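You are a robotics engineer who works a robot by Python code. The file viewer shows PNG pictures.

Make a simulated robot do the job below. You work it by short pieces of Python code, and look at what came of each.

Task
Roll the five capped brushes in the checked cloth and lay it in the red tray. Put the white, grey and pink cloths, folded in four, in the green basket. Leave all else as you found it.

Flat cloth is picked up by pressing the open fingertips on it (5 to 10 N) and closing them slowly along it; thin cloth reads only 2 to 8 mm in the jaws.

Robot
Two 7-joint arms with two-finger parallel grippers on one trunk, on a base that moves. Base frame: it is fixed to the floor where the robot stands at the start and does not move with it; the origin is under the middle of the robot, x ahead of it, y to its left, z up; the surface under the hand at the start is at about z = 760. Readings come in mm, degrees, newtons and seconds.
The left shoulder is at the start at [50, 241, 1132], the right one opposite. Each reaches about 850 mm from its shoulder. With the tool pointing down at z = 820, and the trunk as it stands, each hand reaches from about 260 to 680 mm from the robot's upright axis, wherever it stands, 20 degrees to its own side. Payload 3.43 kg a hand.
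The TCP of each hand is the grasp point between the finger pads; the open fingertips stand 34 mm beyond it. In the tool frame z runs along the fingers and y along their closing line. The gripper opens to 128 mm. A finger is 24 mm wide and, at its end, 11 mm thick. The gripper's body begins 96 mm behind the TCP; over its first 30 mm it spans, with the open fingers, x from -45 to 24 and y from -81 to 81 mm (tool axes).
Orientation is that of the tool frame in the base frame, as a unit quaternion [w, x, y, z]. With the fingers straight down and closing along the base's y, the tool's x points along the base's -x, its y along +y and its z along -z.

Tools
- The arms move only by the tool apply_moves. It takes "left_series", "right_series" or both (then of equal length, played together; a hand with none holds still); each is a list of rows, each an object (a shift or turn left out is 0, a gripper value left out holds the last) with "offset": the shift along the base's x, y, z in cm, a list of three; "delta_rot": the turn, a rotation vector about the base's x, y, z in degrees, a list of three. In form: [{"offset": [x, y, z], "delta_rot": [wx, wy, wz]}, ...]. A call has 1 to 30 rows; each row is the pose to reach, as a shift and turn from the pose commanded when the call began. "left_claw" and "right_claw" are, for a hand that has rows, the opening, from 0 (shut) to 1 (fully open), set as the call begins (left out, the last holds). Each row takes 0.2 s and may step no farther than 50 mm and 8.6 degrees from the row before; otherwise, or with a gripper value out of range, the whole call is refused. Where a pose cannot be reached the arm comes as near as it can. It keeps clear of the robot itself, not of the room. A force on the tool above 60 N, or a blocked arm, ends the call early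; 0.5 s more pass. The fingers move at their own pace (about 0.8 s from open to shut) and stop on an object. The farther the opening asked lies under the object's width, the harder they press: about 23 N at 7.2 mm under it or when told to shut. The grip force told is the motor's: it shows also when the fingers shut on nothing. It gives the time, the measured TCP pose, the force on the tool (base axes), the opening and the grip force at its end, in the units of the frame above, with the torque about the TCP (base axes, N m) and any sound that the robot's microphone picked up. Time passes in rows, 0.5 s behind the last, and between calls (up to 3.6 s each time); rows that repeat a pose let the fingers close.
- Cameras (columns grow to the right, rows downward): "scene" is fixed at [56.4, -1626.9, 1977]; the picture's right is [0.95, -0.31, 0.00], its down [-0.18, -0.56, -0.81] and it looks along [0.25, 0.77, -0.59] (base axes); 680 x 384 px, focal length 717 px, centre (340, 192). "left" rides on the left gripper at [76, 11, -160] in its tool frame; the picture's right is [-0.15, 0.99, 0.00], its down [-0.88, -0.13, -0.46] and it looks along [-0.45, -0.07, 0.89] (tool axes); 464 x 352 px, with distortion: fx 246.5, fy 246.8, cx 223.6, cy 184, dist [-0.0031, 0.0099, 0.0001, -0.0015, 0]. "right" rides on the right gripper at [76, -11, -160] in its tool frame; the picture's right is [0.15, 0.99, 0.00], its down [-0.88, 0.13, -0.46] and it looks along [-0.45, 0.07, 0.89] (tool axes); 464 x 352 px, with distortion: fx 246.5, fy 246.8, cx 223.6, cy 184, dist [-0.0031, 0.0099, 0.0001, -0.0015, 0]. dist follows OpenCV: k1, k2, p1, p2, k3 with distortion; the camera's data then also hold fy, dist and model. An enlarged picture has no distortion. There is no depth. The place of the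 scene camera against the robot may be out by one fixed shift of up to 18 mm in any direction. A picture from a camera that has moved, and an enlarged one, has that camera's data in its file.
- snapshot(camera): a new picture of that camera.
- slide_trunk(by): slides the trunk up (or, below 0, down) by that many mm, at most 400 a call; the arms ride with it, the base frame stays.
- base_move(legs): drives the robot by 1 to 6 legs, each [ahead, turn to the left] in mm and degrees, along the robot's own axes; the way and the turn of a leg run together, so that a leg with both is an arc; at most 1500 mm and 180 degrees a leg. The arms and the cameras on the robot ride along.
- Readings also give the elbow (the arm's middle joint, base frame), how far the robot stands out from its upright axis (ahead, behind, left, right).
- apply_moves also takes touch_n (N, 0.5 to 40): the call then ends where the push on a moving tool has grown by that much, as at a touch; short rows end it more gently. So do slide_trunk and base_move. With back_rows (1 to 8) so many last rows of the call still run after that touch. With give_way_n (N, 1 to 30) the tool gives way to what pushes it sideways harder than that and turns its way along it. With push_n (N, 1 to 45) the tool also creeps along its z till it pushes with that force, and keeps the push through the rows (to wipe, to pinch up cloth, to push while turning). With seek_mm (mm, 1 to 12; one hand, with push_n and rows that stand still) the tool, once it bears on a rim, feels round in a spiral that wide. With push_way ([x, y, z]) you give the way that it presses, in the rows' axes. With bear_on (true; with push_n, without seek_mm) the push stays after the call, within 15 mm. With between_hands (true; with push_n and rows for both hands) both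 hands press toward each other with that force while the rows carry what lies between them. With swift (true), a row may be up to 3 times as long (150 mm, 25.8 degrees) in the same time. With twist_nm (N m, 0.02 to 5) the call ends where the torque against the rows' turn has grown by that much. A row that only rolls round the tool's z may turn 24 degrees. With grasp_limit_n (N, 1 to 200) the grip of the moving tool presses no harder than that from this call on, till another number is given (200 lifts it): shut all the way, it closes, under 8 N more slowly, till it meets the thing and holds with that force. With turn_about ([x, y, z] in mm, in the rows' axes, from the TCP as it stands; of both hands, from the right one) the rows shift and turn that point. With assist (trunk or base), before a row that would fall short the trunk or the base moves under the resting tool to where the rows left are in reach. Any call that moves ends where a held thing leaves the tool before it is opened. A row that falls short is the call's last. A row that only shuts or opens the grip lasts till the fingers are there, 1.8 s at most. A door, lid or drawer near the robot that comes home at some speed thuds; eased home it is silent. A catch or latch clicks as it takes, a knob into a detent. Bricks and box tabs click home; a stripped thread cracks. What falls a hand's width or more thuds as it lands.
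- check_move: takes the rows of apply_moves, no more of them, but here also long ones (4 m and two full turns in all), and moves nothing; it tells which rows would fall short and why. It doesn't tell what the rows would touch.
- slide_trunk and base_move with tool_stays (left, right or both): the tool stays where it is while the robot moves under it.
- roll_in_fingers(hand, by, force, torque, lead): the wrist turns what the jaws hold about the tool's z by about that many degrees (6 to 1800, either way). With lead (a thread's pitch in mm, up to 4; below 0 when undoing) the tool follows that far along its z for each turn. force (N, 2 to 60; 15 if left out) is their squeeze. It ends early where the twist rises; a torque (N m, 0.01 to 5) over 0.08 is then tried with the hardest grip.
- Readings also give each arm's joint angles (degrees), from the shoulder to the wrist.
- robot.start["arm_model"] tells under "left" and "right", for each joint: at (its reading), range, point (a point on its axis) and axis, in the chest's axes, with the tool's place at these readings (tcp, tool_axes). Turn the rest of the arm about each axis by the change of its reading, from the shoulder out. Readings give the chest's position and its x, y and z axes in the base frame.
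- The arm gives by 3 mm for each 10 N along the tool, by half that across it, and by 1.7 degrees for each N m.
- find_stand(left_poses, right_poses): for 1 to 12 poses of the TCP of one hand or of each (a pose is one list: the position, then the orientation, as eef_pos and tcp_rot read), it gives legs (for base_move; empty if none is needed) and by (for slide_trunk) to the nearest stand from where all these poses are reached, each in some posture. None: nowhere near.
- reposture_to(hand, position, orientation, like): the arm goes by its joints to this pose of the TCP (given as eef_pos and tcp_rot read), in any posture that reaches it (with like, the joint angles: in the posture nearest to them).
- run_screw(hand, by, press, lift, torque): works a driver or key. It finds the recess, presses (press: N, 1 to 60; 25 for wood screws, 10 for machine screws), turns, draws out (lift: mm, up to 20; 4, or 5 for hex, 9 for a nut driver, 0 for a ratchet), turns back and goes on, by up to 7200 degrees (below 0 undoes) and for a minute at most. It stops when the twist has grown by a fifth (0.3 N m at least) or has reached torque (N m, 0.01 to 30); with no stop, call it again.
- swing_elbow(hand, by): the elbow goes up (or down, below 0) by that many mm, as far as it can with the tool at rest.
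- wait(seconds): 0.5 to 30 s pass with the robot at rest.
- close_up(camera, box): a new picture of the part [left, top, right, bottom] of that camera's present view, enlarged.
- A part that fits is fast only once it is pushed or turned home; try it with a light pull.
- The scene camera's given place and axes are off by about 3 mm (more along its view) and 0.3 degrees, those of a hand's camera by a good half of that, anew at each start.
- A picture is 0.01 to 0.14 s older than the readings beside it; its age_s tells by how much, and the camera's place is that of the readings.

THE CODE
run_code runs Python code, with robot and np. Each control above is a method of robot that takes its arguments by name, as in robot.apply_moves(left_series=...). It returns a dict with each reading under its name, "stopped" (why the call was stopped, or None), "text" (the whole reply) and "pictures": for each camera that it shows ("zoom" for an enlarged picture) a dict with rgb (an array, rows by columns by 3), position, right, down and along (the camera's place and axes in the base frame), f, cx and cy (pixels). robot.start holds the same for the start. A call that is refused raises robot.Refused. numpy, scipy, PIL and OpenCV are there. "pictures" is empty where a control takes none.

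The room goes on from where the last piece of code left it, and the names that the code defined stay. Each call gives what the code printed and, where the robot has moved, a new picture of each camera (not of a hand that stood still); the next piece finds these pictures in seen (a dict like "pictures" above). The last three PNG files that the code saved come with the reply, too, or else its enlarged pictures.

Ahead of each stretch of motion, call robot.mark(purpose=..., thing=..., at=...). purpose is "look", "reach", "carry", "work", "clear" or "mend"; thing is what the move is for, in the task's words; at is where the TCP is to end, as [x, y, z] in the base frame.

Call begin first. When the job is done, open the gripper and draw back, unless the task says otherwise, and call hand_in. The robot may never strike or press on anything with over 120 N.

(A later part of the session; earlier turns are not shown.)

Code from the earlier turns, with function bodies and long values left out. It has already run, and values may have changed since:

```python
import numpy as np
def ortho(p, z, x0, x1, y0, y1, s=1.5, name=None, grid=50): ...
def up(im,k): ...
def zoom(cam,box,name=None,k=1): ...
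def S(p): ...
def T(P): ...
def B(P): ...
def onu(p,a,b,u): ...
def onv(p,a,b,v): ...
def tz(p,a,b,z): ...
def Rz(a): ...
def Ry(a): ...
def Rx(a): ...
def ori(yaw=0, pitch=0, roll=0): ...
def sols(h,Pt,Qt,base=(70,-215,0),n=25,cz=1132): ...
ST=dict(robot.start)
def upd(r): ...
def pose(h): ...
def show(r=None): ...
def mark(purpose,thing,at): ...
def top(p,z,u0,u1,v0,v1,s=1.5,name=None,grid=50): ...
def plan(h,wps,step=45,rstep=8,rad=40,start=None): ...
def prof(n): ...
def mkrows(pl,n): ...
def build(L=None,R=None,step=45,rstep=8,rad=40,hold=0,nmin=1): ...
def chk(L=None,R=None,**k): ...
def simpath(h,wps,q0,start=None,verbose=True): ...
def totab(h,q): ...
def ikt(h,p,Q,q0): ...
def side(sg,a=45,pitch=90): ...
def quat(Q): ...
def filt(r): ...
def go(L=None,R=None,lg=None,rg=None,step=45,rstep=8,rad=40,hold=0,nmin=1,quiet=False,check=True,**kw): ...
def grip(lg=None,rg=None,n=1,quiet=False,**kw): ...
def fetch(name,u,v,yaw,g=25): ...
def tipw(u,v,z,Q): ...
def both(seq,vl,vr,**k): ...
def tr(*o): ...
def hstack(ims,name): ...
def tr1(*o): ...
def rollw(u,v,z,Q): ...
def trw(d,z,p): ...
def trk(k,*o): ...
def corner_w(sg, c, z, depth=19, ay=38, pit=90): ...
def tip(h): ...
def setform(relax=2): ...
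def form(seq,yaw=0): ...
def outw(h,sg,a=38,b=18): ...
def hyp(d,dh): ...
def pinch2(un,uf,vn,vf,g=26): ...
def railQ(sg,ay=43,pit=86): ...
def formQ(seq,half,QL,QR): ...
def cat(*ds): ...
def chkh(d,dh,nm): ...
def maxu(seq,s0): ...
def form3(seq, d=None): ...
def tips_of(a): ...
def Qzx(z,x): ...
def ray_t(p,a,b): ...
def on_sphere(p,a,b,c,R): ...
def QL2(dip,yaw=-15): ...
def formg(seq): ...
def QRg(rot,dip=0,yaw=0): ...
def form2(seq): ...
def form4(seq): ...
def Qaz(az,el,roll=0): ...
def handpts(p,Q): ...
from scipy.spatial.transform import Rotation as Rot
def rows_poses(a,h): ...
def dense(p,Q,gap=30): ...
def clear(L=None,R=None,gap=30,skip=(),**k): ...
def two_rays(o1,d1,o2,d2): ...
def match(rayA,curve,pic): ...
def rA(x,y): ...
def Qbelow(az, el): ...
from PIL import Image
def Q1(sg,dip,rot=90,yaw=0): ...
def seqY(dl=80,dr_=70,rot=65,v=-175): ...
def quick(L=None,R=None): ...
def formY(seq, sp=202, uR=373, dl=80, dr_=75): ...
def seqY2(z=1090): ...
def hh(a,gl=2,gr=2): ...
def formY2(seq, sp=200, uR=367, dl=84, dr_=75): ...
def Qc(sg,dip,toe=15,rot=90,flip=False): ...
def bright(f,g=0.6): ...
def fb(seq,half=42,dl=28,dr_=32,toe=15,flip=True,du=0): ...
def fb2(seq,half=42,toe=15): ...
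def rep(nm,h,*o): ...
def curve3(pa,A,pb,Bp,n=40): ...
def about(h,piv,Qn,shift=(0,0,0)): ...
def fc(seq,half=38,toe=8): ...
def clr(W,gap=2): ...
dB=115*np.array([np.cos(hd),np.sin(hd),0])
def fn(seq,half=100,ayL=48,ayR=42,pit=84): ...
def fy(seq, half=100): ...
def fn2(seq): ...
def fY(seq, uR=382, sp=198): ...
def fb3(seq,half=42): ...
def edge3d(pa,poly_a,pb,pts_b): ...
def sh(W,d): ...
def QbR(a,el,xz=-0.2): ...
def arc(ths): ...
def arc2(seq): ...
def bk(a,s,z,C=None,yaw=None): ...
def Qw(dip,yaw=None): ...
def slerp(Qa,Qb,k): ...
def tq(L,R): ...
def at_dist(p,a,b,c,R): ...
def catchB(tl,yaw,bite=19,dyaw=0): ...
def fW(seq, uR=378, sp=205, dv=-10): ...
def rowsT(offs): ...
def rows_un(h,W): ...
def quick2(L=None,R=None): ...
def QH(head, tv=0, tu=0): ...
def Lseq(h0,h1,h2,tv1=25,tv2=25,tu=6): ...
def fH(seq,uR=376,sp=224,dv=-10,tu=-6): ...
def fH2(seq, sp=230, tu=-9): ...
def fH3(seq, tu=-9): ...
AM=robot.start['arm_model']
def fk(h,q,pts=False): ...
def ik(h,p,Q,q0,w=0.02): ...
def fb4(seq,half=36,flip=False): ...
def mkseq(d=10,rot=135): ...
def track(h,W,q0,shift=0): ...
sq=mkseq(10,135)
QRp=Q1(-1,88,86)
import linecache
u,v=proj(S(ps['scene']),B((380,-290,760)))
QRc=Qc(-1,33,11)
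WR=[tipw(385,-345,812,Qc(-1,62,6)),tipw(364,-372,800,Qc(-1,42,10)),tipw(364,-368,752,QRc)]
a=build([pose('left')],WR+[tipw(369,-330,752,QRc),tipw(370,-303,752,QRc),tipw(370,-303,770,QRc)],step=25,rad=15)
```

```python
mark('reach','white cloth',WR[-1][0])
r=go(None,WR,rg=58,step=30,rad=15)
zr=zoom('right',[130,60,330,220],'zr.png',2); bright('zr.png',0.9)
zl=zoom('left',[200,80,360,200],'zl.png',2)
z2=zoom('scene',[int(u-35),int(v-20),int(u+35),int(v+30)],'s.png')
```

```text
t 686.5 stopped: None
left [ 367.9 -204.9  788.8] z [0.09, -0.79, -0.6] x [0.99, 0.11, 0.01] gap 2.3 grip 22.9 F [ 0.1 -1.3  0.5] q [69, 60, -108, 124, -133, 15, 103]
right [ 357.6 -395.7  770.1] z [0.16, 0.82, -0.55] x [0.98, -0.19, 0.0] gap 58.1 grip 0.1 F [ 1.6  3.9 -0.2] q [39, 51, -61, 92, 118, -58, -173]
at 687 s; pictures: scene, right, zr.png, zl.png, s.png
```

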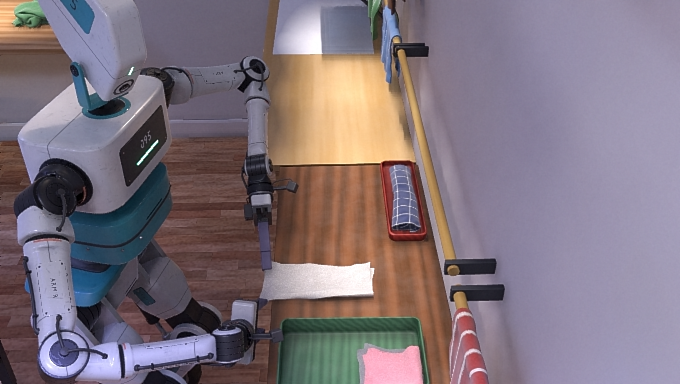

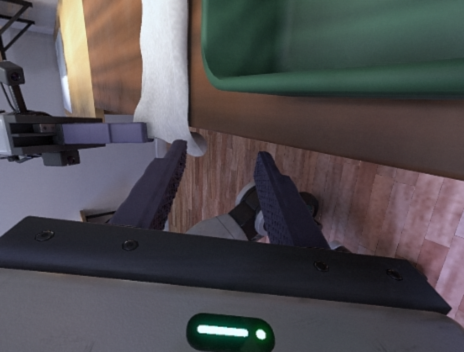

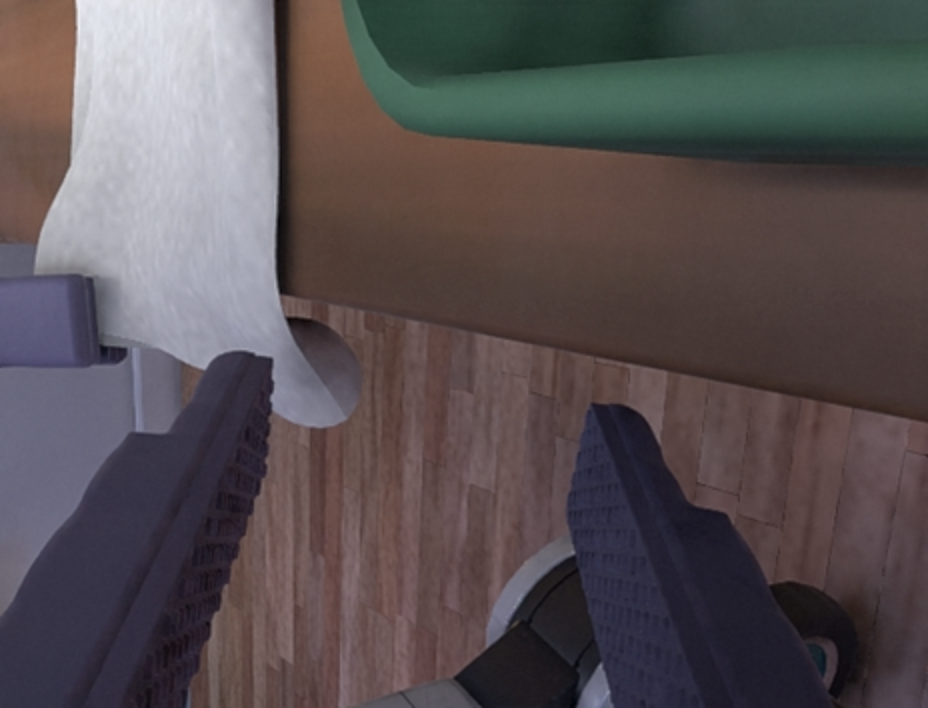

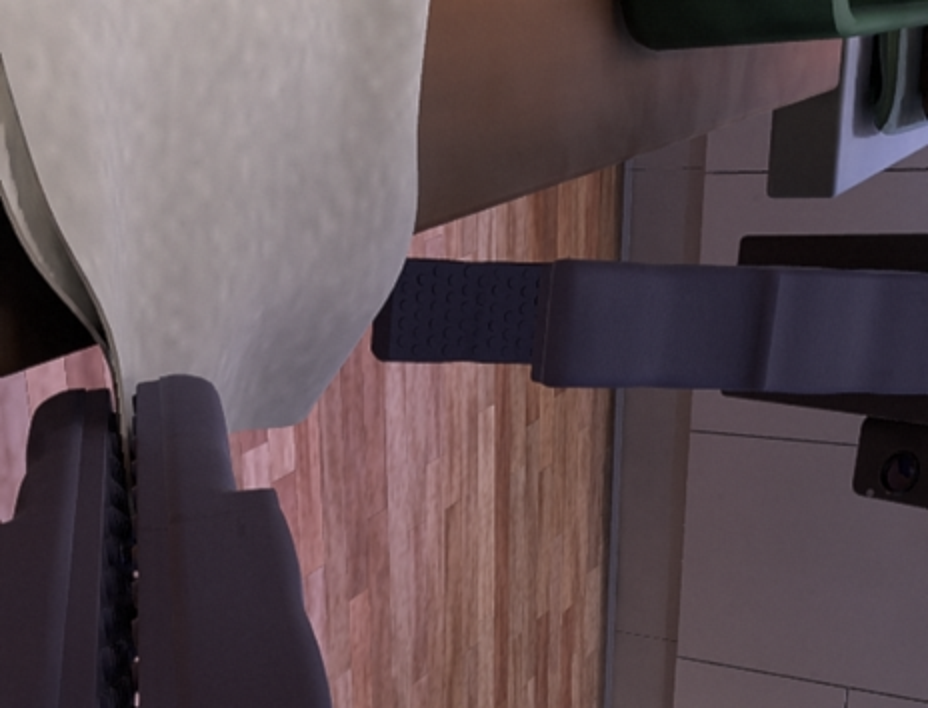

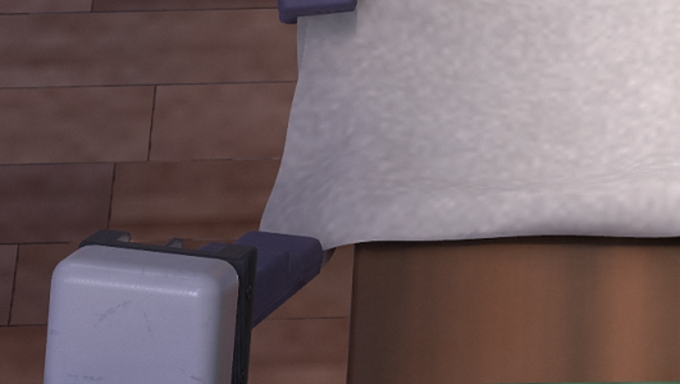

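```python
for px in [(358,380),(330,425),(310,320),(275,412),(285,330)]:
    print(px,[np.round(onv(zr,px[0]/2,px[1]/2,v)).tolist() for v in (-300,-312,-325)])
print(tip('right'))
```

```text
(358, 380) [[363.0, -300.0, 731.0], [365.0, -312.0, 738.0], [368.0, -325.0, 746.0]]
(330, 425) [[352.0, -300.0, 739.0], [355.0, -312.0, 745.0], [358.0, -325.0, 753.0]]
(310, 320) [[378.0, -300.0, 745.0], [380.0, -312.0, 751.0], [381.0, -325.0, 758.0]]
(275, 412) [[357.0, -300.0, 754.0], [359.0, -312.0, 760.0], [362.0, -325.0, 766.0]]
(285, 330) [[376.0, -300.0, 751.0], [378.0, -312.0, 757.0], [379.0, -325.0, 764.0]]
[ 363.  -367.7  751.6]
at 687 s; pictures: none, as the robot has not moved
```

```python
WR=[tipw(370,-335,752,QRc),tipw(372.5,-301,752,QRc)]
clear(None,WR+[tipw(372,-302,772,QRc)],58,skip=('pink',),step=8,rad=3)
mark('reach','white cloth',tipw(372,-302,772,QRc)[0])
r=go(None,WR+[tipw(372,-302,771,QRc)],step=10,rad=4)
print(tip('right'))
zr=zoom('right',[130,60,330,220],'zr.png',2); bright('zr.png',0.9)
zl=zoom('left',[200,80,360,200],'zl.png',2)
z2=zoom('scene',[int(u-35),int(v-20),int(u+35),int(v+30)],'s.png')
```

```text
right {'table': (4, 9), 'bkN': (21, 1), 'bkL': (40, 8)}
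t 688.9 stopped: None
left [ 367.7 -204.9  788.5] z [0.09, -0.79, -0.6] x [0.99, 0.11, 0.01] gap 2.3 grip 22.5 F [-0.3 -1.3  0.4] q [69, 60, -108, 124, -133, 15, 103]
right [ 367.3 -330.   789.7] z [0.17, 0.82, -0.55] x [0.98, -0.2, 0.0] gap 58.1 grip 0.0 F [ 0.2  4.  -0.3] q [43, 46, -65, 99, 110, -51, -159]
[ 373.  -302.2  771.1]
at 689 s; pictures: scene, right, zr.png, zl.png, s.png
```

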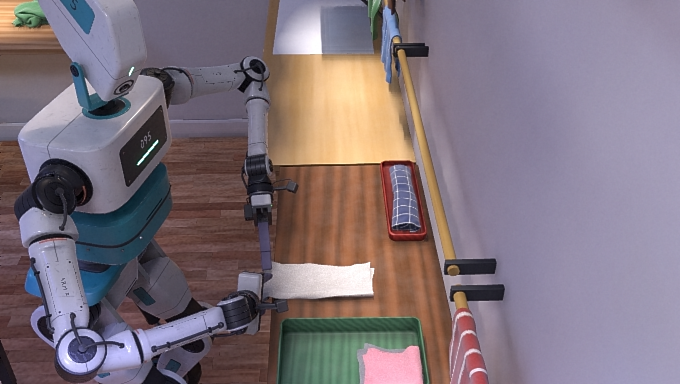

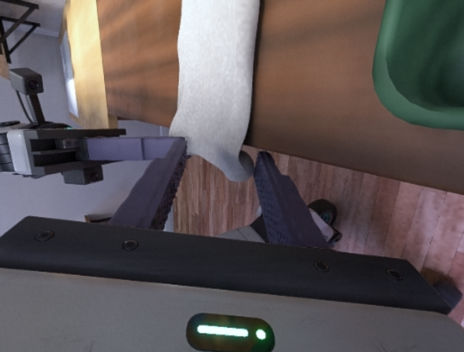

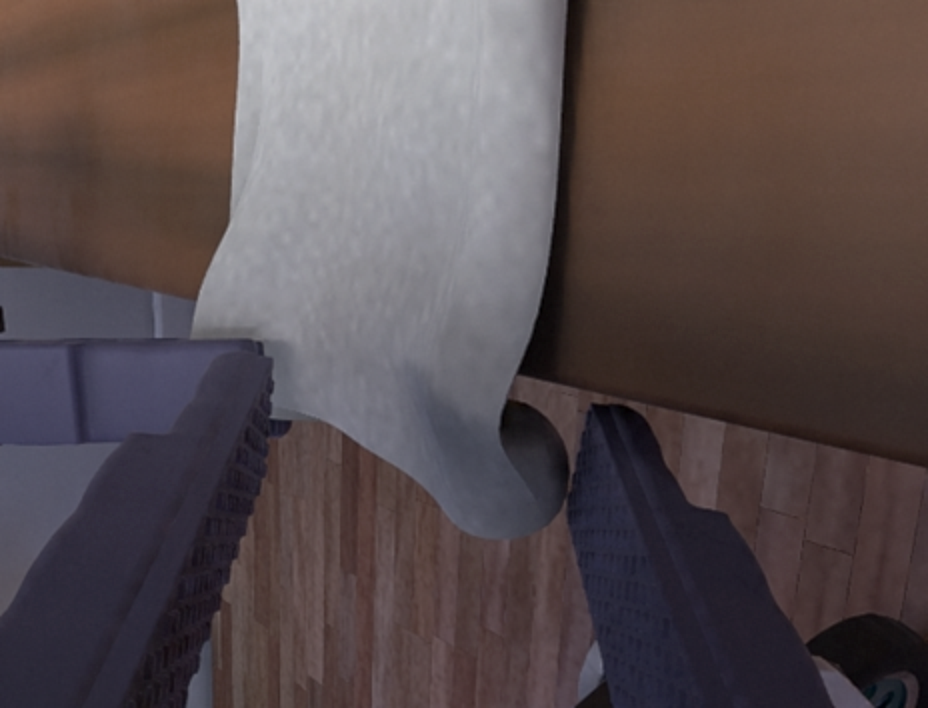

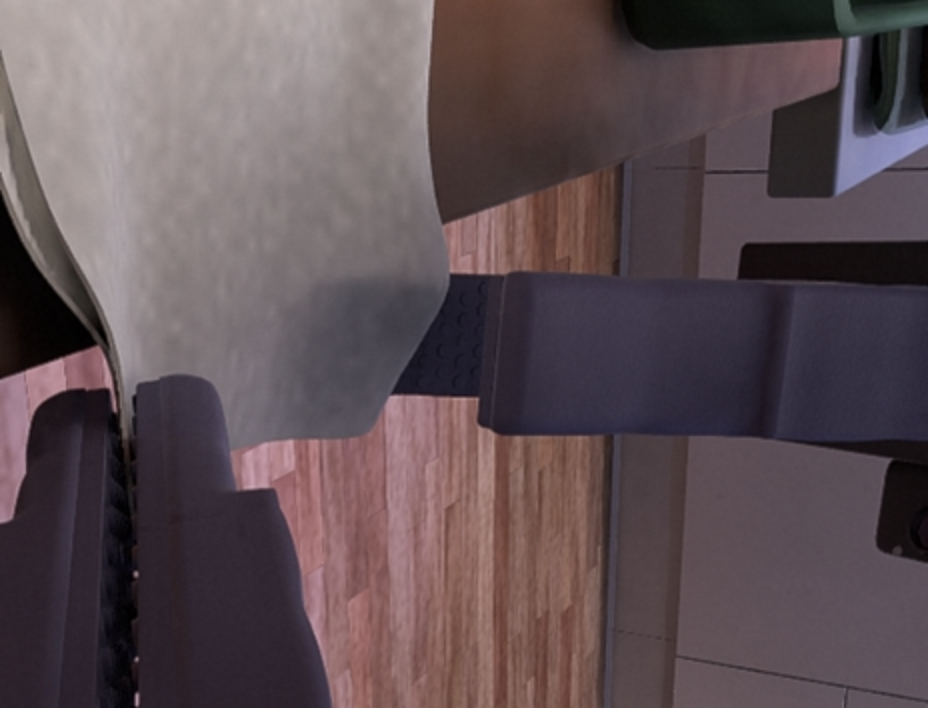

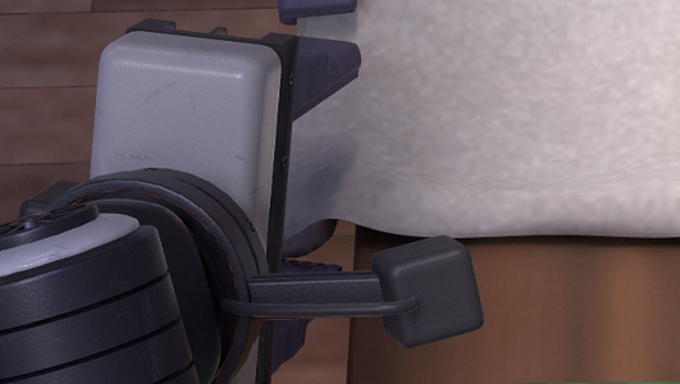

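```python
Z=S(z2)
p,Q=pose('right')
for name,o in [('corner',((zr,535,495),(zl,375,433))),('bend',((zr,500,415),(zl,450,285))),('bend2',((zr,500,415),(Z,330,219))),('edge',((zr,522,365),(Z,360,226)))]:
    if name in('bend2','edge'):
        o=(o[0],(Z,o[1][1]*2,o[1][2]*2))
    X,e=tr(*o); print(name,np.round(X),e,'tool',np.round(Q.T@(X-p)))
for o in edge3d(zr,[(550,260),(530,345),(505,395),(502,440),(535,495),(540,525),(500,540),(455,525),(410,475),(350,435)],zl,[(432,160),(442,220),(450,280),(430,335),(400,385),(375,433),(300,437),(240,448)]): print(o)
```

```text
corner [ 359. -313.  759.] [5.3, 5.3] tool [-11.  17.  29.]
bend [ 382. -321.  773.] [0.2, 0.2] tool [12.  8. 19.]
bend2 [ 380. -327.  774.] [3.9, 3.9] tool [12. 10. 13.]
edge [ 390. -335.  777.] [3.3, 3.3] tool [23. 11.  6.]
([403.6, -324.7, 768.0], np.float64(0.1))
([393.0, -324.0, 770.2], np.float64(0.0))
([382.4, -322.1, 772.7], np.float64(0.0))
([371.9, -322.4, 768.4], np.float64(0.0))
([371.7, -286.3, 781.1], np.float64(0.0))
([355.2, -310.7, 762.5], np.float64(0.0))
([364.2, -275.9, 767.6], np.float64(0.0))
([354.1, -295.9, 741.2], np.float64(0.0))
at 689 s; pictures: none, as the robot has not moved
```

```python
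mark('reach','white cloth',tipw(372,-295,767,QRc)[0])
r=go(None,[tipw(372,-295,767,QRc)],step=8,quiet=True)
zr=zoom('right',[160,90,300,200],'zr0.png',2); bright('zr0.png',0.9)
r=grip(None,0,n=5)
zr=zoom('right',[130,60,330,220],'zr.png',2); bright('zr.png',0.9)
zl=zoom('left',[200,80,360,200],'zl.png',2)
```

```text
t 691.6 stopped: None
left [ 367.8 -204.9  788.6] z [0.09, -0.79, -0.6] x [0.99, 0.11, 0.01] gap 2.3 grip 23.4 F [-0.3 -1.4  0.3] q [69, 60, -108, 124, -133, 15, 103]
right [ 366.  -323.2  785.8] z [0.16, 0.82, -0.54] x [0.98, -0.19, -0.0] gap 10.3 grip 23.0 F [1.7 3.2 0.4] q [43, 46, -65, 98, 110, -51, -159]
at 692 s; pictures: scene, right, zr0.png, zr.png, zl.png
```

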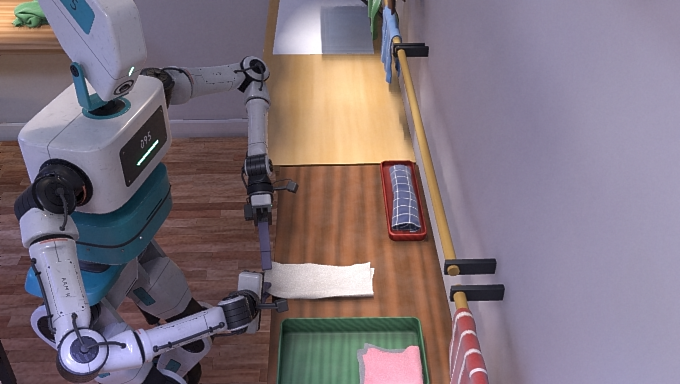

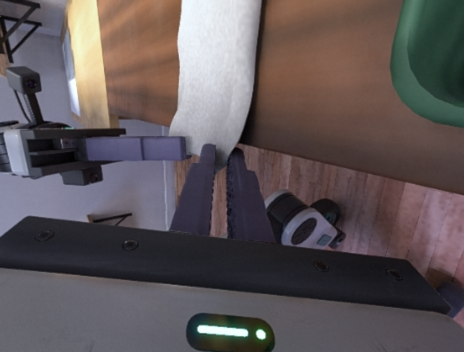

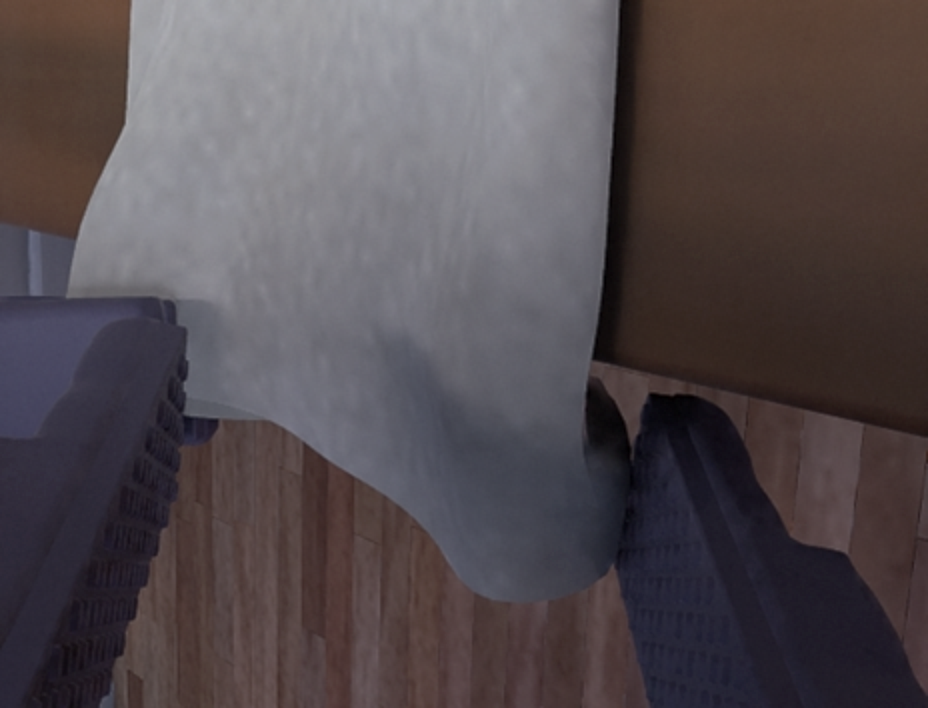

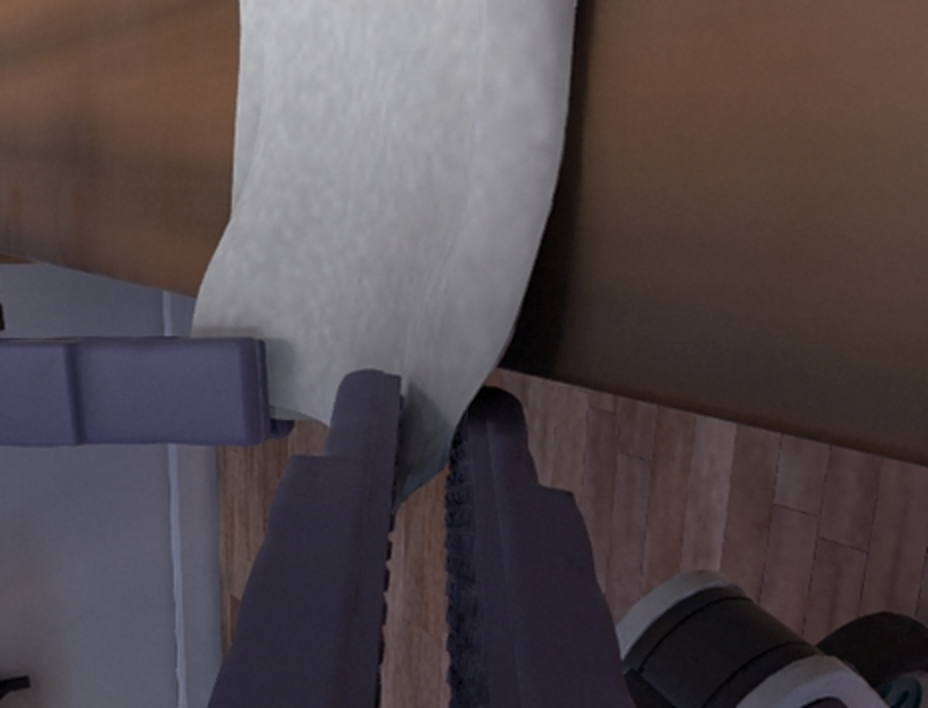

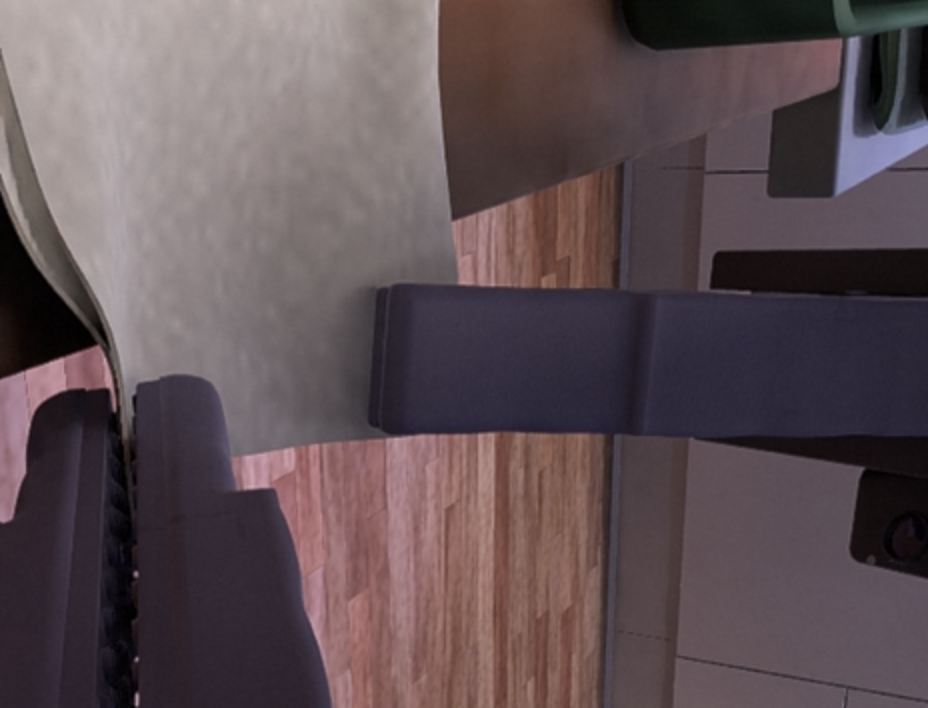

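```python
r=robot.snapshot(camera='right'); print(r['text'][:600])
zr=zoom('right',[195,125,265,195],'zr.png',2); bright('zr.png',1.5)
z2=zoom('scene',[int(u-35),int(v-20),int(u+35),int(v+30)],'s.png')
```

```text
taken
at 692 s; pictures: zr.png, s.png
```

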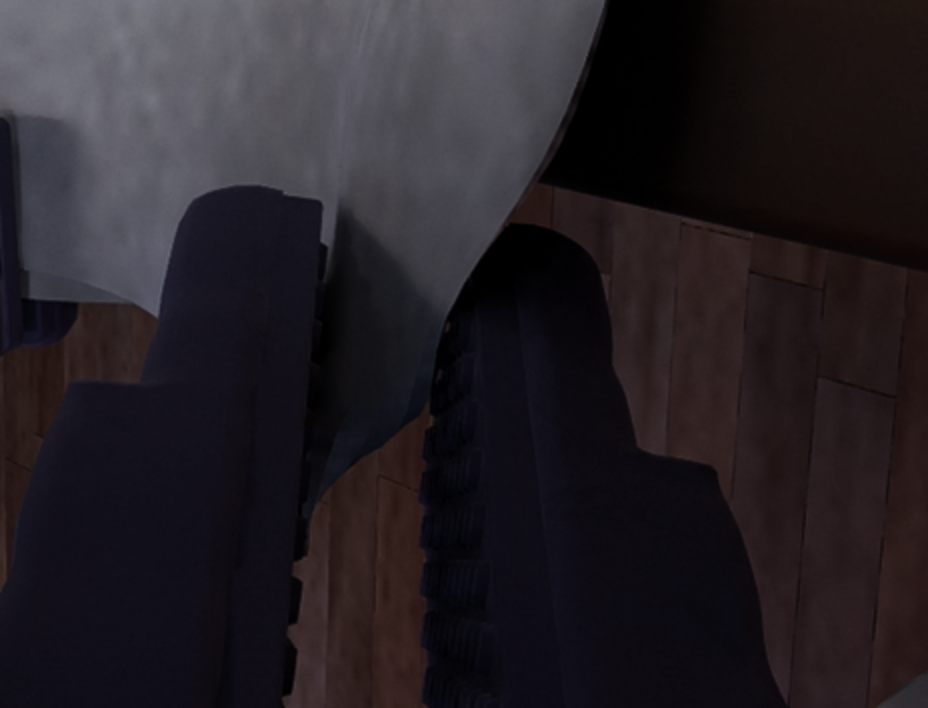

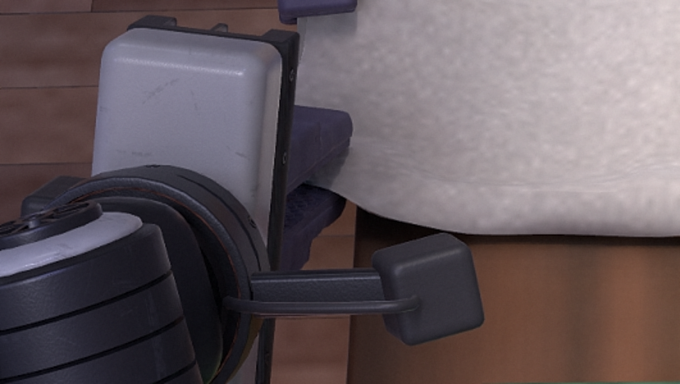

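```python
print(tip('left'),tip('right'))
HF=32
s1=[(376,-264,790,93,33,31,9),(382,-266,830,102,28,28,12),(392,-275,900,115,22,22,13),(400,-290,1000,130,15,15,13),(404,-300,1070,135,15,12,13)]
s2=[(420,-380,1110,135,15,10,13),(424,-534,1110,135,15,10,13),(424,-534,1035,135,15,10,13)]+[(u_+4,)+x[1:] for x in sq[7:] for u_ in (x[0],)]
W1=fb4(s1,HF); W2=fb4(s2,HF)
print(quick2(W1['L'],W1['R'])[:600])
print(quick2(W1['L']+sh(W2['L'],-dB),W1['R']+sh(W2['R'],-dB))[:900])
for h,k in(('left','L'),('right','R')):
    o=track(h,W1[k],ST[h+'_joint angles']); o+=track(h,W2[k],o[-1][0],115)
    for s_,a_ in zip(s1+s2,o): print(h,s_[:4],a_)
print(ST['trunk travel left (down, up)'],ST['chest position'])
```

```text
[ 370.8 -231.9  768.1] [ 371.5 -295.2  767.4]
every row is in reach
every row is in reach
left (376, -264, 790, 93) ([69, 62, -107, 125, -131, 12, 105], 0.0)
left (382, -266, 830, 102) ([85, 63, -119, 126, -117, 5, 107], 0.2)
left (392, -275, 900, 115) ([74, 67, -95, 126, -70, 17, 77], 0.4)
left (400, -290, 1000, 130) ([82, 67, -87, 126, -56, 23, 89], 0.0)
left (404, -300, 1070, 135) ([92, 64, -84, 123, -52, 30, 102], 0.0)
left (420, -380, 1110, 135) ([103, 56, -85, 137, -86, 26, 151], 0.3)
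left (424, -534, 1110, 135) ([97, 23, -82, 116, -112, 32, 172], 0.1)
left (424, -534, 1035, 135) ([83, 23, -82, 118, -127, 32, 172], 0.1)
left (479, -534, 981, 127) ([86, 24, -93, 109, -119, 21, 156], 0.1)
left (534, -534, 925, 112) ([92, 21, -105, 99, -116, 14, 142], 0.1)
left (574, -534, 885, 102) ([98, 15, -118, 90, -110, 8, 134], 0.2)
left (524, -534, 868, 97) ([98, 12, -115, 96, -117, 19, 139], 0.1)
left (489, -534, 845, 95) ([101, 6, -116, 96, -104, 24, 129], 0.1)
left (464, -534, 815, 91) ([101, 0, -118, 95, -105, 30, 132], 0.0)
left (450, -534, 783, 88) ([99, -5, -120, 94, -112, 34, 138], 0.0)
right (376, -264, 790, 93) ([45, 44, -64, 96, 114, -56, -159], 0.0)
right (382, -266, 830, 102) ([50, 45, -63, 96, 118, -60, -148], 0.0)
right (392, -275, 900, 115) ([56, 44, -61, 93, 127, -67, -136], 0.0)
right (400, -290, 1000, 130) ([65, 45, -59, 89, 137, -74, -118], 0.0)
right (404, -300, 1070, 135) ([72, 45, -57, 88, 141, -76, -109], 0.0)
right (420, -380, 1110, 135) ([68, 65, -51, 104, 152, -76, -107], 0.0)
right (424, -534, 1110, 135) ([71, 65, -50, 75, 153, -104, -117], 0.1)
right (424, -534, 1035, 135) ([62, 67, -52, 76, 152, -101, -128], 0.0)
right (479, -534, 981, 127) ([64, 55, -55, 62, 142, -103, -141], 0.0)
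right (534, -534, 925, 112) ([67, 45, -58, 48, 132, -102, -161], 0.1)
right (574, -534, 885, 102) ([67, 36, -49, 39, 115, -101, -172], 0.3)
right (524, -534, 868, 97) ([59, 48, -49, 64, 113, -95, -167], 0.1)
right (489, -534, 845, 95) ([56, 53, -50, 77, 110, -93, -166], 0.0)
right (464, -534, 815, 91) ([51, 59, -50, 88, 106, -85, -166], 0.0)
right (450, -534, 783, 88) ([45, 63, -51, 93, 103, -78, -168], 0.0)
[-295.0, 106.0] [-62.7, -160.0, 1122.6]
at 692 s; pictures: scene
```

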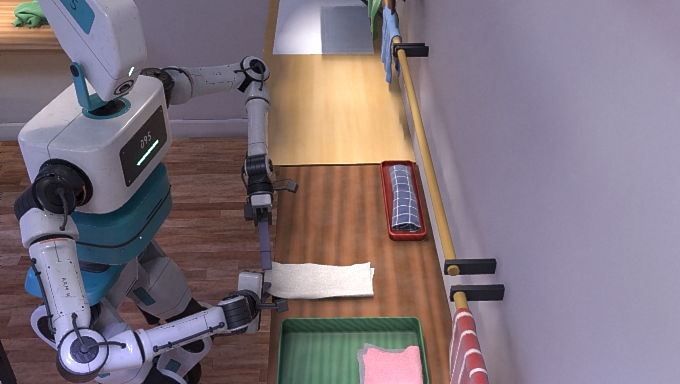

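```python
mark('carry','white cloth',W1['R'][-1][0])
r=go(W1['L'][:3],W1['R'][:3],step=22,rstep=5,rad=20)
print(tip('left'),tip('right'))
if r['right_finger_gap']>1.8 and r['left_finger_gap']>1.8:
    r=go(W1['L'][3:],W1['R'][3:],step=22,rstep=5,rad=20)
zr=zoom('right',[130,60,330,220],'zr.png',2)
zl=zoom('left',[130,60,330,220],'zl.png',2)
z2=zoom('scene',[200,170,400,320],'s.png',2)
```

```text
t 693.8 stopped: None
left [ 390.7 -212.1  914.1] z [0.03, -0.9, -0.43] x [0.88, 0.22, -0.41] gap 2.3 grip 23.0 F [ 1.  -1.4  0.9] q [117, 54, -147, 126, -122, -12, 139]
right [ 391.7 -337.7  914.1] z [0.03, 0.9, -0.43] x [0.88, -0.22, -0.41] gap 10.3 grip 23.2 F [ 1.8  4.  -0.5] q [55, 44, -60, 92, 126, -68, -136]
[ 391.7 -242.8  899.5] [ 392.7 -306.9  899.6]
Traceback (most recent call last):
  File "code426", line 5, in <module>
    r=go(W1['L'][3:],W1['R'][3:],step=22,rstep=5,rad=20)
  File "code21", line 10, in go
    if 'every row is in reach' not in t: raise RuntimeError(t)
                                         ^^^^^^^^^^^^^^^^^^^^^
RuntimeError: left hand would fall short: row 5, 6, 7, 8, 9 (row 5: joint 3, 7 at its end (1 is at the shoulder); short by 23.0 mm and 3.0 degrees; another posture of the arm reaches the last pose; with assist the robot looks for a place from which the rows are in reach)
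at 694 s; pictures: scene, right, left
```

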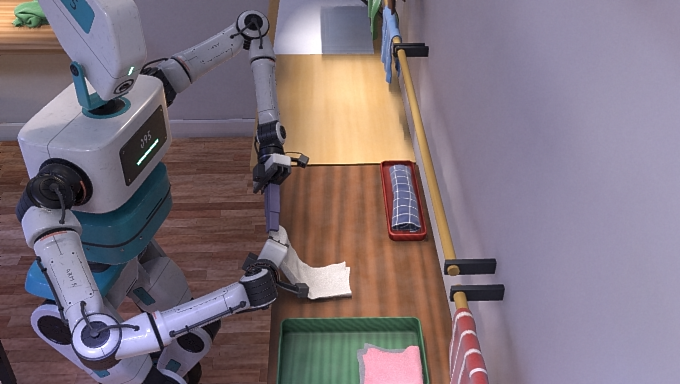

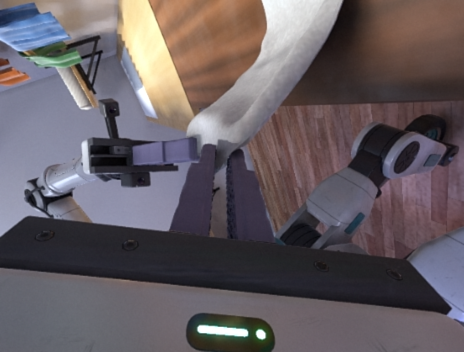

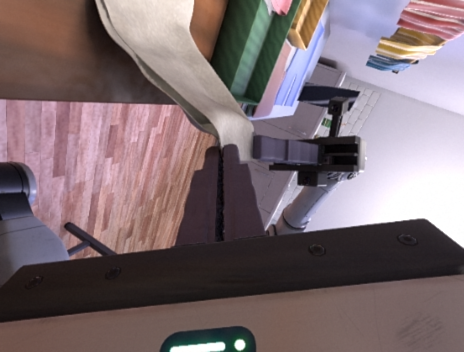

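```python
q0=np.array(ST['left_joint angles'],float); print(q0, AM['left']['range'])
pL,QL=pose('left'); t0=tip('left')
for qq in ([74,67,-95,126,-70,17,77],[90,66,-115,126,-60,8,70],[60,64,-80,126,-80,24,80]):
    qb,e=ik('left',pL,QL,np.array(qq,float),0.05); print(qb,e)
    for k in np.linspace(0,1,9):
        p,Q,P=fk('left',q0+(qb-q0)*k,True); print('  ',round(k,2),np.round(p+34*Q[:,2]-t0),round(np.degrees(Rot.from_matrix(Q@QL.T).magnitude()),1),np.round(P[3]))
```

```text
[ 117.    53.7 -146.7  126.2 -122.4  -12.3  139. ] [[-66.0, 170.0], [-23.0, 147.0], [-147.0, 147.0], [2.0, 144.0], [-164.0, 164.0], [-115.0, 115.0], [-172.0, 172.0]]
[ 74.  67. -95. 126. -70.  17.  76.] 0.0
   0.0 [ 0.  0. -0.] 0.1 [ 333.  235. 1197.]
   0.12 [ 6. -9.  1.] 1.9 [ 334.  240. 1179.]
   0.25 [ 11. -14.   0.] 3.2 [ 334.  244. 1161.]
   0.38 [ 14. -17.  -1.] 4.0 [ 331.  249. 1145.]
   0.5 [ 15. -17.  -2.] 4.3 [ 327.  255. 1130.]
   0.62 [ 15. -15.  -3.] 4.0 [ 322.  261. 1116.]
   0.75 [ 13. -11.  -3.] 3.3 [ 315.  267. 1104.]
   0.88 [ 9. -6. -2.] 2.1 [ 307.  274. 1093.]
   1.0 [ 3. -0.  0.] 0.5 [ 298.  280. 1084.]
[  87.   66. -110.  126.  -57.   12.   65.] 0.1
   0.0 [ 0.  0. -0.] 0.1 [ 333.  235. 1197.]
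   0.12 [ 9. -5.  0.] 2.3 [ 333.  240. 1183.]
   0.25 [16. -7. -1.] 3.9 [ 332.  244. 1171.]
   0.38 [20. -7. -3.] 4.9 [ 330.  249. 1159.]
   0.5 [22. -7. -5.] 5.2 [ 327.  254. 1147.]
   0.62 [20. -5. -7.] 4.9 [ 323.  260. 1136.]
   0.75 [16. -3. -7.] 3.9 [ 318.  265. 1127.]
   0.88 [10. -1. -5.] 2.4 [ 312.  271. 1118.]
   1.0 [3. 1. 0.] 0.6 [ 306.  276. 1110.]
[ 59.  67. -79. 126. -77.  23.  80.] 0.0
   0.0 [ 0.  0. -0.] 0.1 [ 333.  235. 1197.]
   0.12 [  2. -13.  -0.] 1.5 [ 336.  239. 1173.]
   0.25 [  4. -22.  -1.] 2.6 [ 336.  243. 1151.]
   0.38 [  6. -26.  -2.] 3.2 [ 333.  248. 1130.]
   0.5 [  7. -26.  -3.] 3.4 [ 328.  254. 1110.]
   0.62 [  7. -23.  -5.] 3.1 [ 320.  261. 1093.]
   0.75 [  6. -16.  -7.] 2.5 [ 310.  268. 1078.]
   0.88 [ 4. -8. -8.] 1.6 [ 299.  276. 1066.]
   1.0 [-1.  3. -7.] 0.8 [ 286.  284. 1056.]
at 694 s; pictures: none, as the robot has not moved
```

```python
from scipy.optimize import least_squares
def qpar(Q,sg=1):
    s=least_squares(lambda x:Rot.from_matrix(Qc(sg,x[0],x[1],x[2])@Q.T).as_rotvec(),[25,10,110]); return np.round(s.x)
for d in (0,12,24,30):
    q=q0.copy(); q[5]+=d; p,Q=fk('left',q); print(d,qpar(Q))
```

```text
0 [ 22.  13. 115.]
12 [ 31.  21. 111.]
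24 [ 42.  28. 105.]
30 [ 47.  32. 101.]
at 694 s; pictures: none, as the robot has not moved
```

```python
def chk_then(L,R,L2,R2,**k):
    a=build(L,R,**k); n=len(a['left_series'])
    b={'left_series':a['left_series']+rows_un('left',L+L2)[len(L):],'right_series':a['right_series']+rows_un('right',R+R2)[len(R):]}
    return n,robot.check_move(**b)['text'][:330]
WRr=W1['R'][3:]
for tilt in ([(36,22,112),(34,20,122),(22,15,135)],[(42,26,110),(36,22,122),(25,15,135)],[(36,22,115),(36,22,128),(28,18,135)],[(32,20,115),(25,16,128),(15,13,135)]):
    L=[tipw(394,-247,925,Qc(1,*tilt[0])),tipw(400,-258,1000,Qc(1,*tilt[1])),tipw(404,-268,1070,Qc(1,*tilt[2]))]
    R=[tipw(394,-311,925,Qc(-1,21,13,118))]+WRr
    print(tilt,chk_then(L,R,sh(W2['L'],-dB),sh(W2['R'],-dB),step=22,rstep=5,rad=20))
```

```text
[(36, 22, 112), (34, 20, 122), (22, 15, 135)] (11, 'left hand would fall short: row 3, 4, 5, 6, 7, 8, 9, 10, 11, 12, 20 (row 3: joint 3, 7 at its end (1 is at the shoulder); short by 10.0 mm and 4.0 degrees; another posture of the arm reaches the last pose; with assist the robot looks for a place from which the rows are in reach)')
[(42, 26, 110), (36, 22, 122), (25, 15, 135)] (13, 'left hand would fall short: row 3, 4, 5, 6, 7, 8, 9, 10, 11, 12, 13, 14, 22 (row 3: joint 3, 7 at its end (1 is at the shoulder); short by 4.0 mm and 2.0 degrees; another posture of the arm reaches the last pose; with assist the robot looks for a place from which the rows are in reach)')
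[(36, 22, 115), (36, 22, 128), (28, 18, 135)] (11, 'left hand would fall short: row 3, 4, 5, 6, 7, 8, 9, 10, 11, 12, 20 (row 3: joint 3, 7 at its end (1 is at the shoulder); short by 12.0 mm and 5.0 degrees; another posture of the arm reaches the last pose; with assist the robot looks for a place from which the rows are in reach)')
[(32, 20, 115), (25, 16, 128), (15, 13, 135)] (10, 'left hand would fall short: row 3, 4, 5, 6, 7, 8, 9, 10, 11, 19 (row 3: joint 3, 7 at its end (1 is at the shoulder); short by 17.0 mm and 5.0 degrees; another posture of the arm reaches the last pose; with assist the robot looks for a place from which the rows are in reach)')
at 694 s; pictures: scene
```

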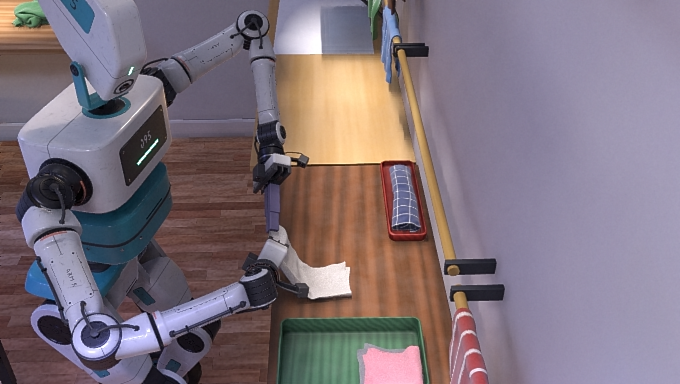

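```python
def manifold(h,p,Q,q,zs):
    rg=np.array(AM[h]['range']); q=np.array(q,float)
    for z_ in zs:
        def res(x):
            p1,Q1_,P=fk(h,x,True); return np.r_[p1-p,3*np.degrees(Rot.from_matrix(Q1_@Q.T).as_rotvec()),0.3*(P[3][2]-z_)]
        s=least_squares(res,np.clip(q,rg[:,0]+.1,rg[:,1]-.1),bounds=(rg[:,0],rg[:,1])); q=s.x
        print('  ',z_,np.round(q),round(float(np.linalg.norm(s.fun)),1))
for par in ((37,25,108),(40,24,108),(36,28,110)):
    p,Q=tipw(393,-243,900,Qc(1,*par)); q=q0.copy(); q[5]=6
    q,e=ik('left',p,Q,q,0.05); z0=fk('left',q,True)[2][3][2]; print(par,q,e,round(z0))
    manifold('left',p,Q,q,np.arange(round(z0),1020,-30))
```

```text
(37, 25, 108) [ 123.   49. -137.  133. -117.   16.  148.] 0.0 1228
   1228 [ 123.   49. -137.  133. -117.   16.  148.] 0.0
   1198 [ 115.   53. -128.  133. -112.   22.  139.] 0.0
   1168 [ 107.   57. -118.  133. -109.   28.  134.] 0.0
   1138 [  96.   59. -106.  133. -108.   33.  130.] 0.0
   1108 [  85.   60.  -94.  133. -108.   39.  127.] 0.0
   1078 [  74.   60.  -81.  133. -109.   45.  124.] 0.0
   1048 [  63.   58.  -69.  133. -109.   50.  122.] 0.0
(40, 24, 108) [ 132.   40. -147.  131. -106.    7.  143.] 0.2 1275
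   1275 [ 132.   40. -146.  131. -105.    7.  141.] 0.0
   1245 [ 126.   46. -139.  131. -100.   14.  133.] 0.0
   1215 [ 119.   50. -131.  131.  -99.   21.  130.] 0.0
   1185 [ 111.   54. -121.  131. -100.   27.  127.] 0.0
   1155 [ 102.   56. -110.  131. -100.   33.  125.] 0.0
   1125 [  91.   58.  -99.  131. -101.   39.  123.] 0.0
   1095 [  80.   58.  -87.  131. -102.   45.  121.] 0.0
   1065 [  70.   57.  -75.  131. -104.   51.  120.] 0.0
   1035 [  60.   55.  -63.  131. -105.   57.  118.] 0.0
(36, 28, 110) [ 121.   50. -134.  134. -120.   19.  154.] 0.1 1220
   1220 [ 121.   50. -134.  134. -120.   19.  154.] 0.0
   1190 [ 113.   54. -125.  134. -115.   25.  146.] 0.0
   1160 [ 104.   57. -114.  134. -113.   31.  140.] 0.0
   1130 [  93.   59. -103.  134. -112.   36.  136.] 0.0
   1100 [  82.   59.  -91.  134. -111.   42.  133.] 0.0
   1070 [  71.   59.  -78.  134. -111.   48.  130.] 0.0
   1040 [  60.   57.  -67.  134. -112.   53.  127.] 0.0
at 694 s; pictures: none, as the robot has not moved
```

```python
Wt=tipw(392,-243,900,Qc(1,35,21,110))
q=q0.copy(); q[5]=6; print(ik('left',*Wt,q,0.05))
mark('mend','white cloth',Wt[0])
r=go([Wt],None,rstep=6)
q1=np.array(r['left_joint angles'])
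if q1[5]>4:
    r=upd(robot.swing_elbow(hand='left',by=-130)); show(r); filt(r); print(r['text'][:300]); print(T(ST['left_elbow']),tip('left'),tip('right'))
```

```text
(array([ 128.,   45., -147.,  130., -114.,    3.,  144.]), 0.1)
t 695.2 stopped: None
left [ 389.4 -216.9  921.9] z [0.08, -0.77, -0.64] x [0.88, 0.36, -0.32] gap 2.3 grip 22.7 F [ 0.3 -0.6  0.1] q [128, 45, -147, 130, -114, 3, 145]
right [ 391.7 -337.1  914. ] z [0.03, 0.91, -0.42] x [0.88, -0.22, -0.41] gap 10.3 grip 23.3 F [ 2.5  3.1 -0.7] q [55, 44, -60, 92, 126, -68, -136]
at 695 s; pictures: scene, left
```

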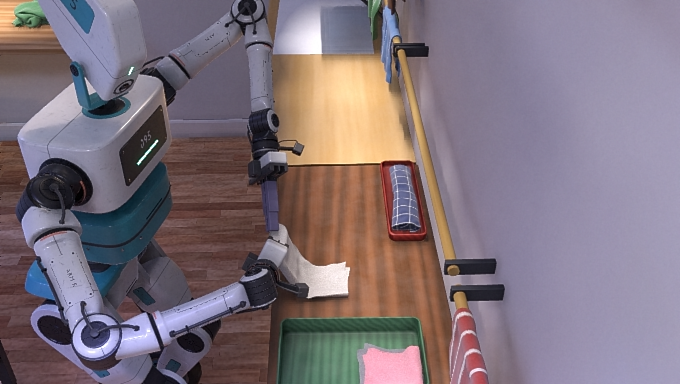

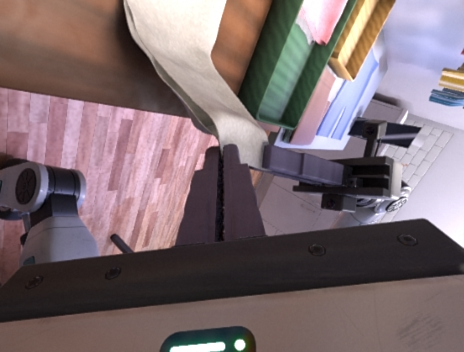

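```python
z0=T(ST['left_elbow'])[2]; print(z0)
manifold('left',*pose('left'),q1,np.arange(round(z0),1040,-30))
r=upd(robot.swing_elbow(hand='left',by=-170)); show(r); filt(r); print(r['text'][:200]); print(T(ST['left_elbow']),tip('left'),tip('right'))
for tilt in ([(25,16,128),(15,13,135)],[(22,14,130),(15,13,135)]):
    L=[tipw(400,-258,1000,Qc(1,*tilt[0])),tipw(404,-268,1070,Qc(1,*tilt[1]))]
    print(tilt,chk_then(L,WRr,sh(W2['L'],-dB),sh(W2['R'],-dB),step=22,rstep=5,rad=20))
```

```text
1251.9999999999998
   1252 [ 128.   45. -147.  130. -113.    3.  143.] 0.1
   1222 [ 122.   50. -139.  130.  -98.   10.  126.] 0.0
   1192 [ 115.   55. -130.  130.  -97.   16.  122.] 0.0
   1162 [ 105.   58. -119.  130.  -98.   22.  119.] 0.0
   1132 [  95.   61. -107.  130.  -98.   28.  117.] 0.0
   1102 [ 83.  62. -93. 130. -99.  34. 115.] 0.0
   1072 [  70.   61.  -80.  130. -101.   40.  114.] 0.0
   1042 [  59.   60.  -67.  130. -102.   46.  112.] 0.0
t 697.2 stopped: None
left [ 389.6 -217.1  921.9] z [0.08, -0.77, -0.64] x [0.88, 0.36, -0.32] gap 2.3 grip 22.9 F [-0.4 -1.7  1.1] q [74, 62, -84, 130, -100, 39, 114]
right [ 391.7 -337.4  914.1] z [0.03, 0.91, -0.42] x [0.88, -0.22, -0.41] gap 10.3 grip 22.8 F [ 2.1  5.  -2.5] q [55, 44, -60, 92, 126, -68, -136]
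time: 697.2
left_eef_pos: [315.8, -315.0, 921.9]
left_tcp_rot: [0.407, 0.897, 0.116, -0.125]
left_force: [-0.8, -1.5, 1.1]
left_moment: [0.5, 0.02, -0.02]
left_finger_gap: 2.3
left_gripper_force: 22.9
[ 319.3  259.8 1082. ] [ 392.4 -243.2  900.2] [ 392.6 -306.6  899.7]
[(25, 16, 128), (15, 13, 135)] (9, 'every row is in reach')
[(22, 14, 130), (15, 13, 135)] (9, 'every row is in reach')
at 697 s; pictures: scene
```

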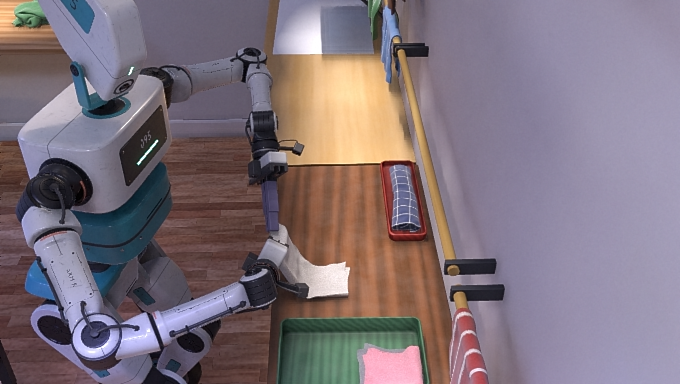

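```python
L=[tipw(400,-258,1000,Qc(1,24,15,128)),tipw(404,-268,1070,Qc(1,16,13,135))]
mark('carry','white cloth',WRr[-1][0])
r=go(L,WRr,step=20,rstep=5,rad=20)
print(tip('left'),tip('right'))
pl=robot.snapshot(camera='left')['pictures']['left']; pr=robot.snapshot(camera='right')['pictures']['right']
Image.fromarray(up(pl['rgb'],2)).save('l.png'); Image.fromarray(up(pr['rgb'],2)).save('r.png')
z2=zoom('scene',[200,160,400,320],'s.png',2)
```

```text
t 699.7 stopped: None
left [ 405.2 -236.3 1082. ] z [-0.04, -0.94, -0.34] x [0.68, 0.22, -0.69] gap 2.3 grip 23.2 F [0.3 0.2 1. ] q [78, 62, -68, 122, -60, 37, 108]
right [ 403.2 -364.4 1080.3] z [0.01, 0.95, -0.31] x [0.69, -0.23, -0.69] gap 10.3 grip 22.9 F [ 4.1  2.9 -4.4] q [71, 44, -56, 88, 140, -77, -108]
[ 403.6 -268.2 1070.3] [ 403.4 -332.  1069.9]
at 700 s; pictures: scene, right, left, l.png, r.png, s.png
```

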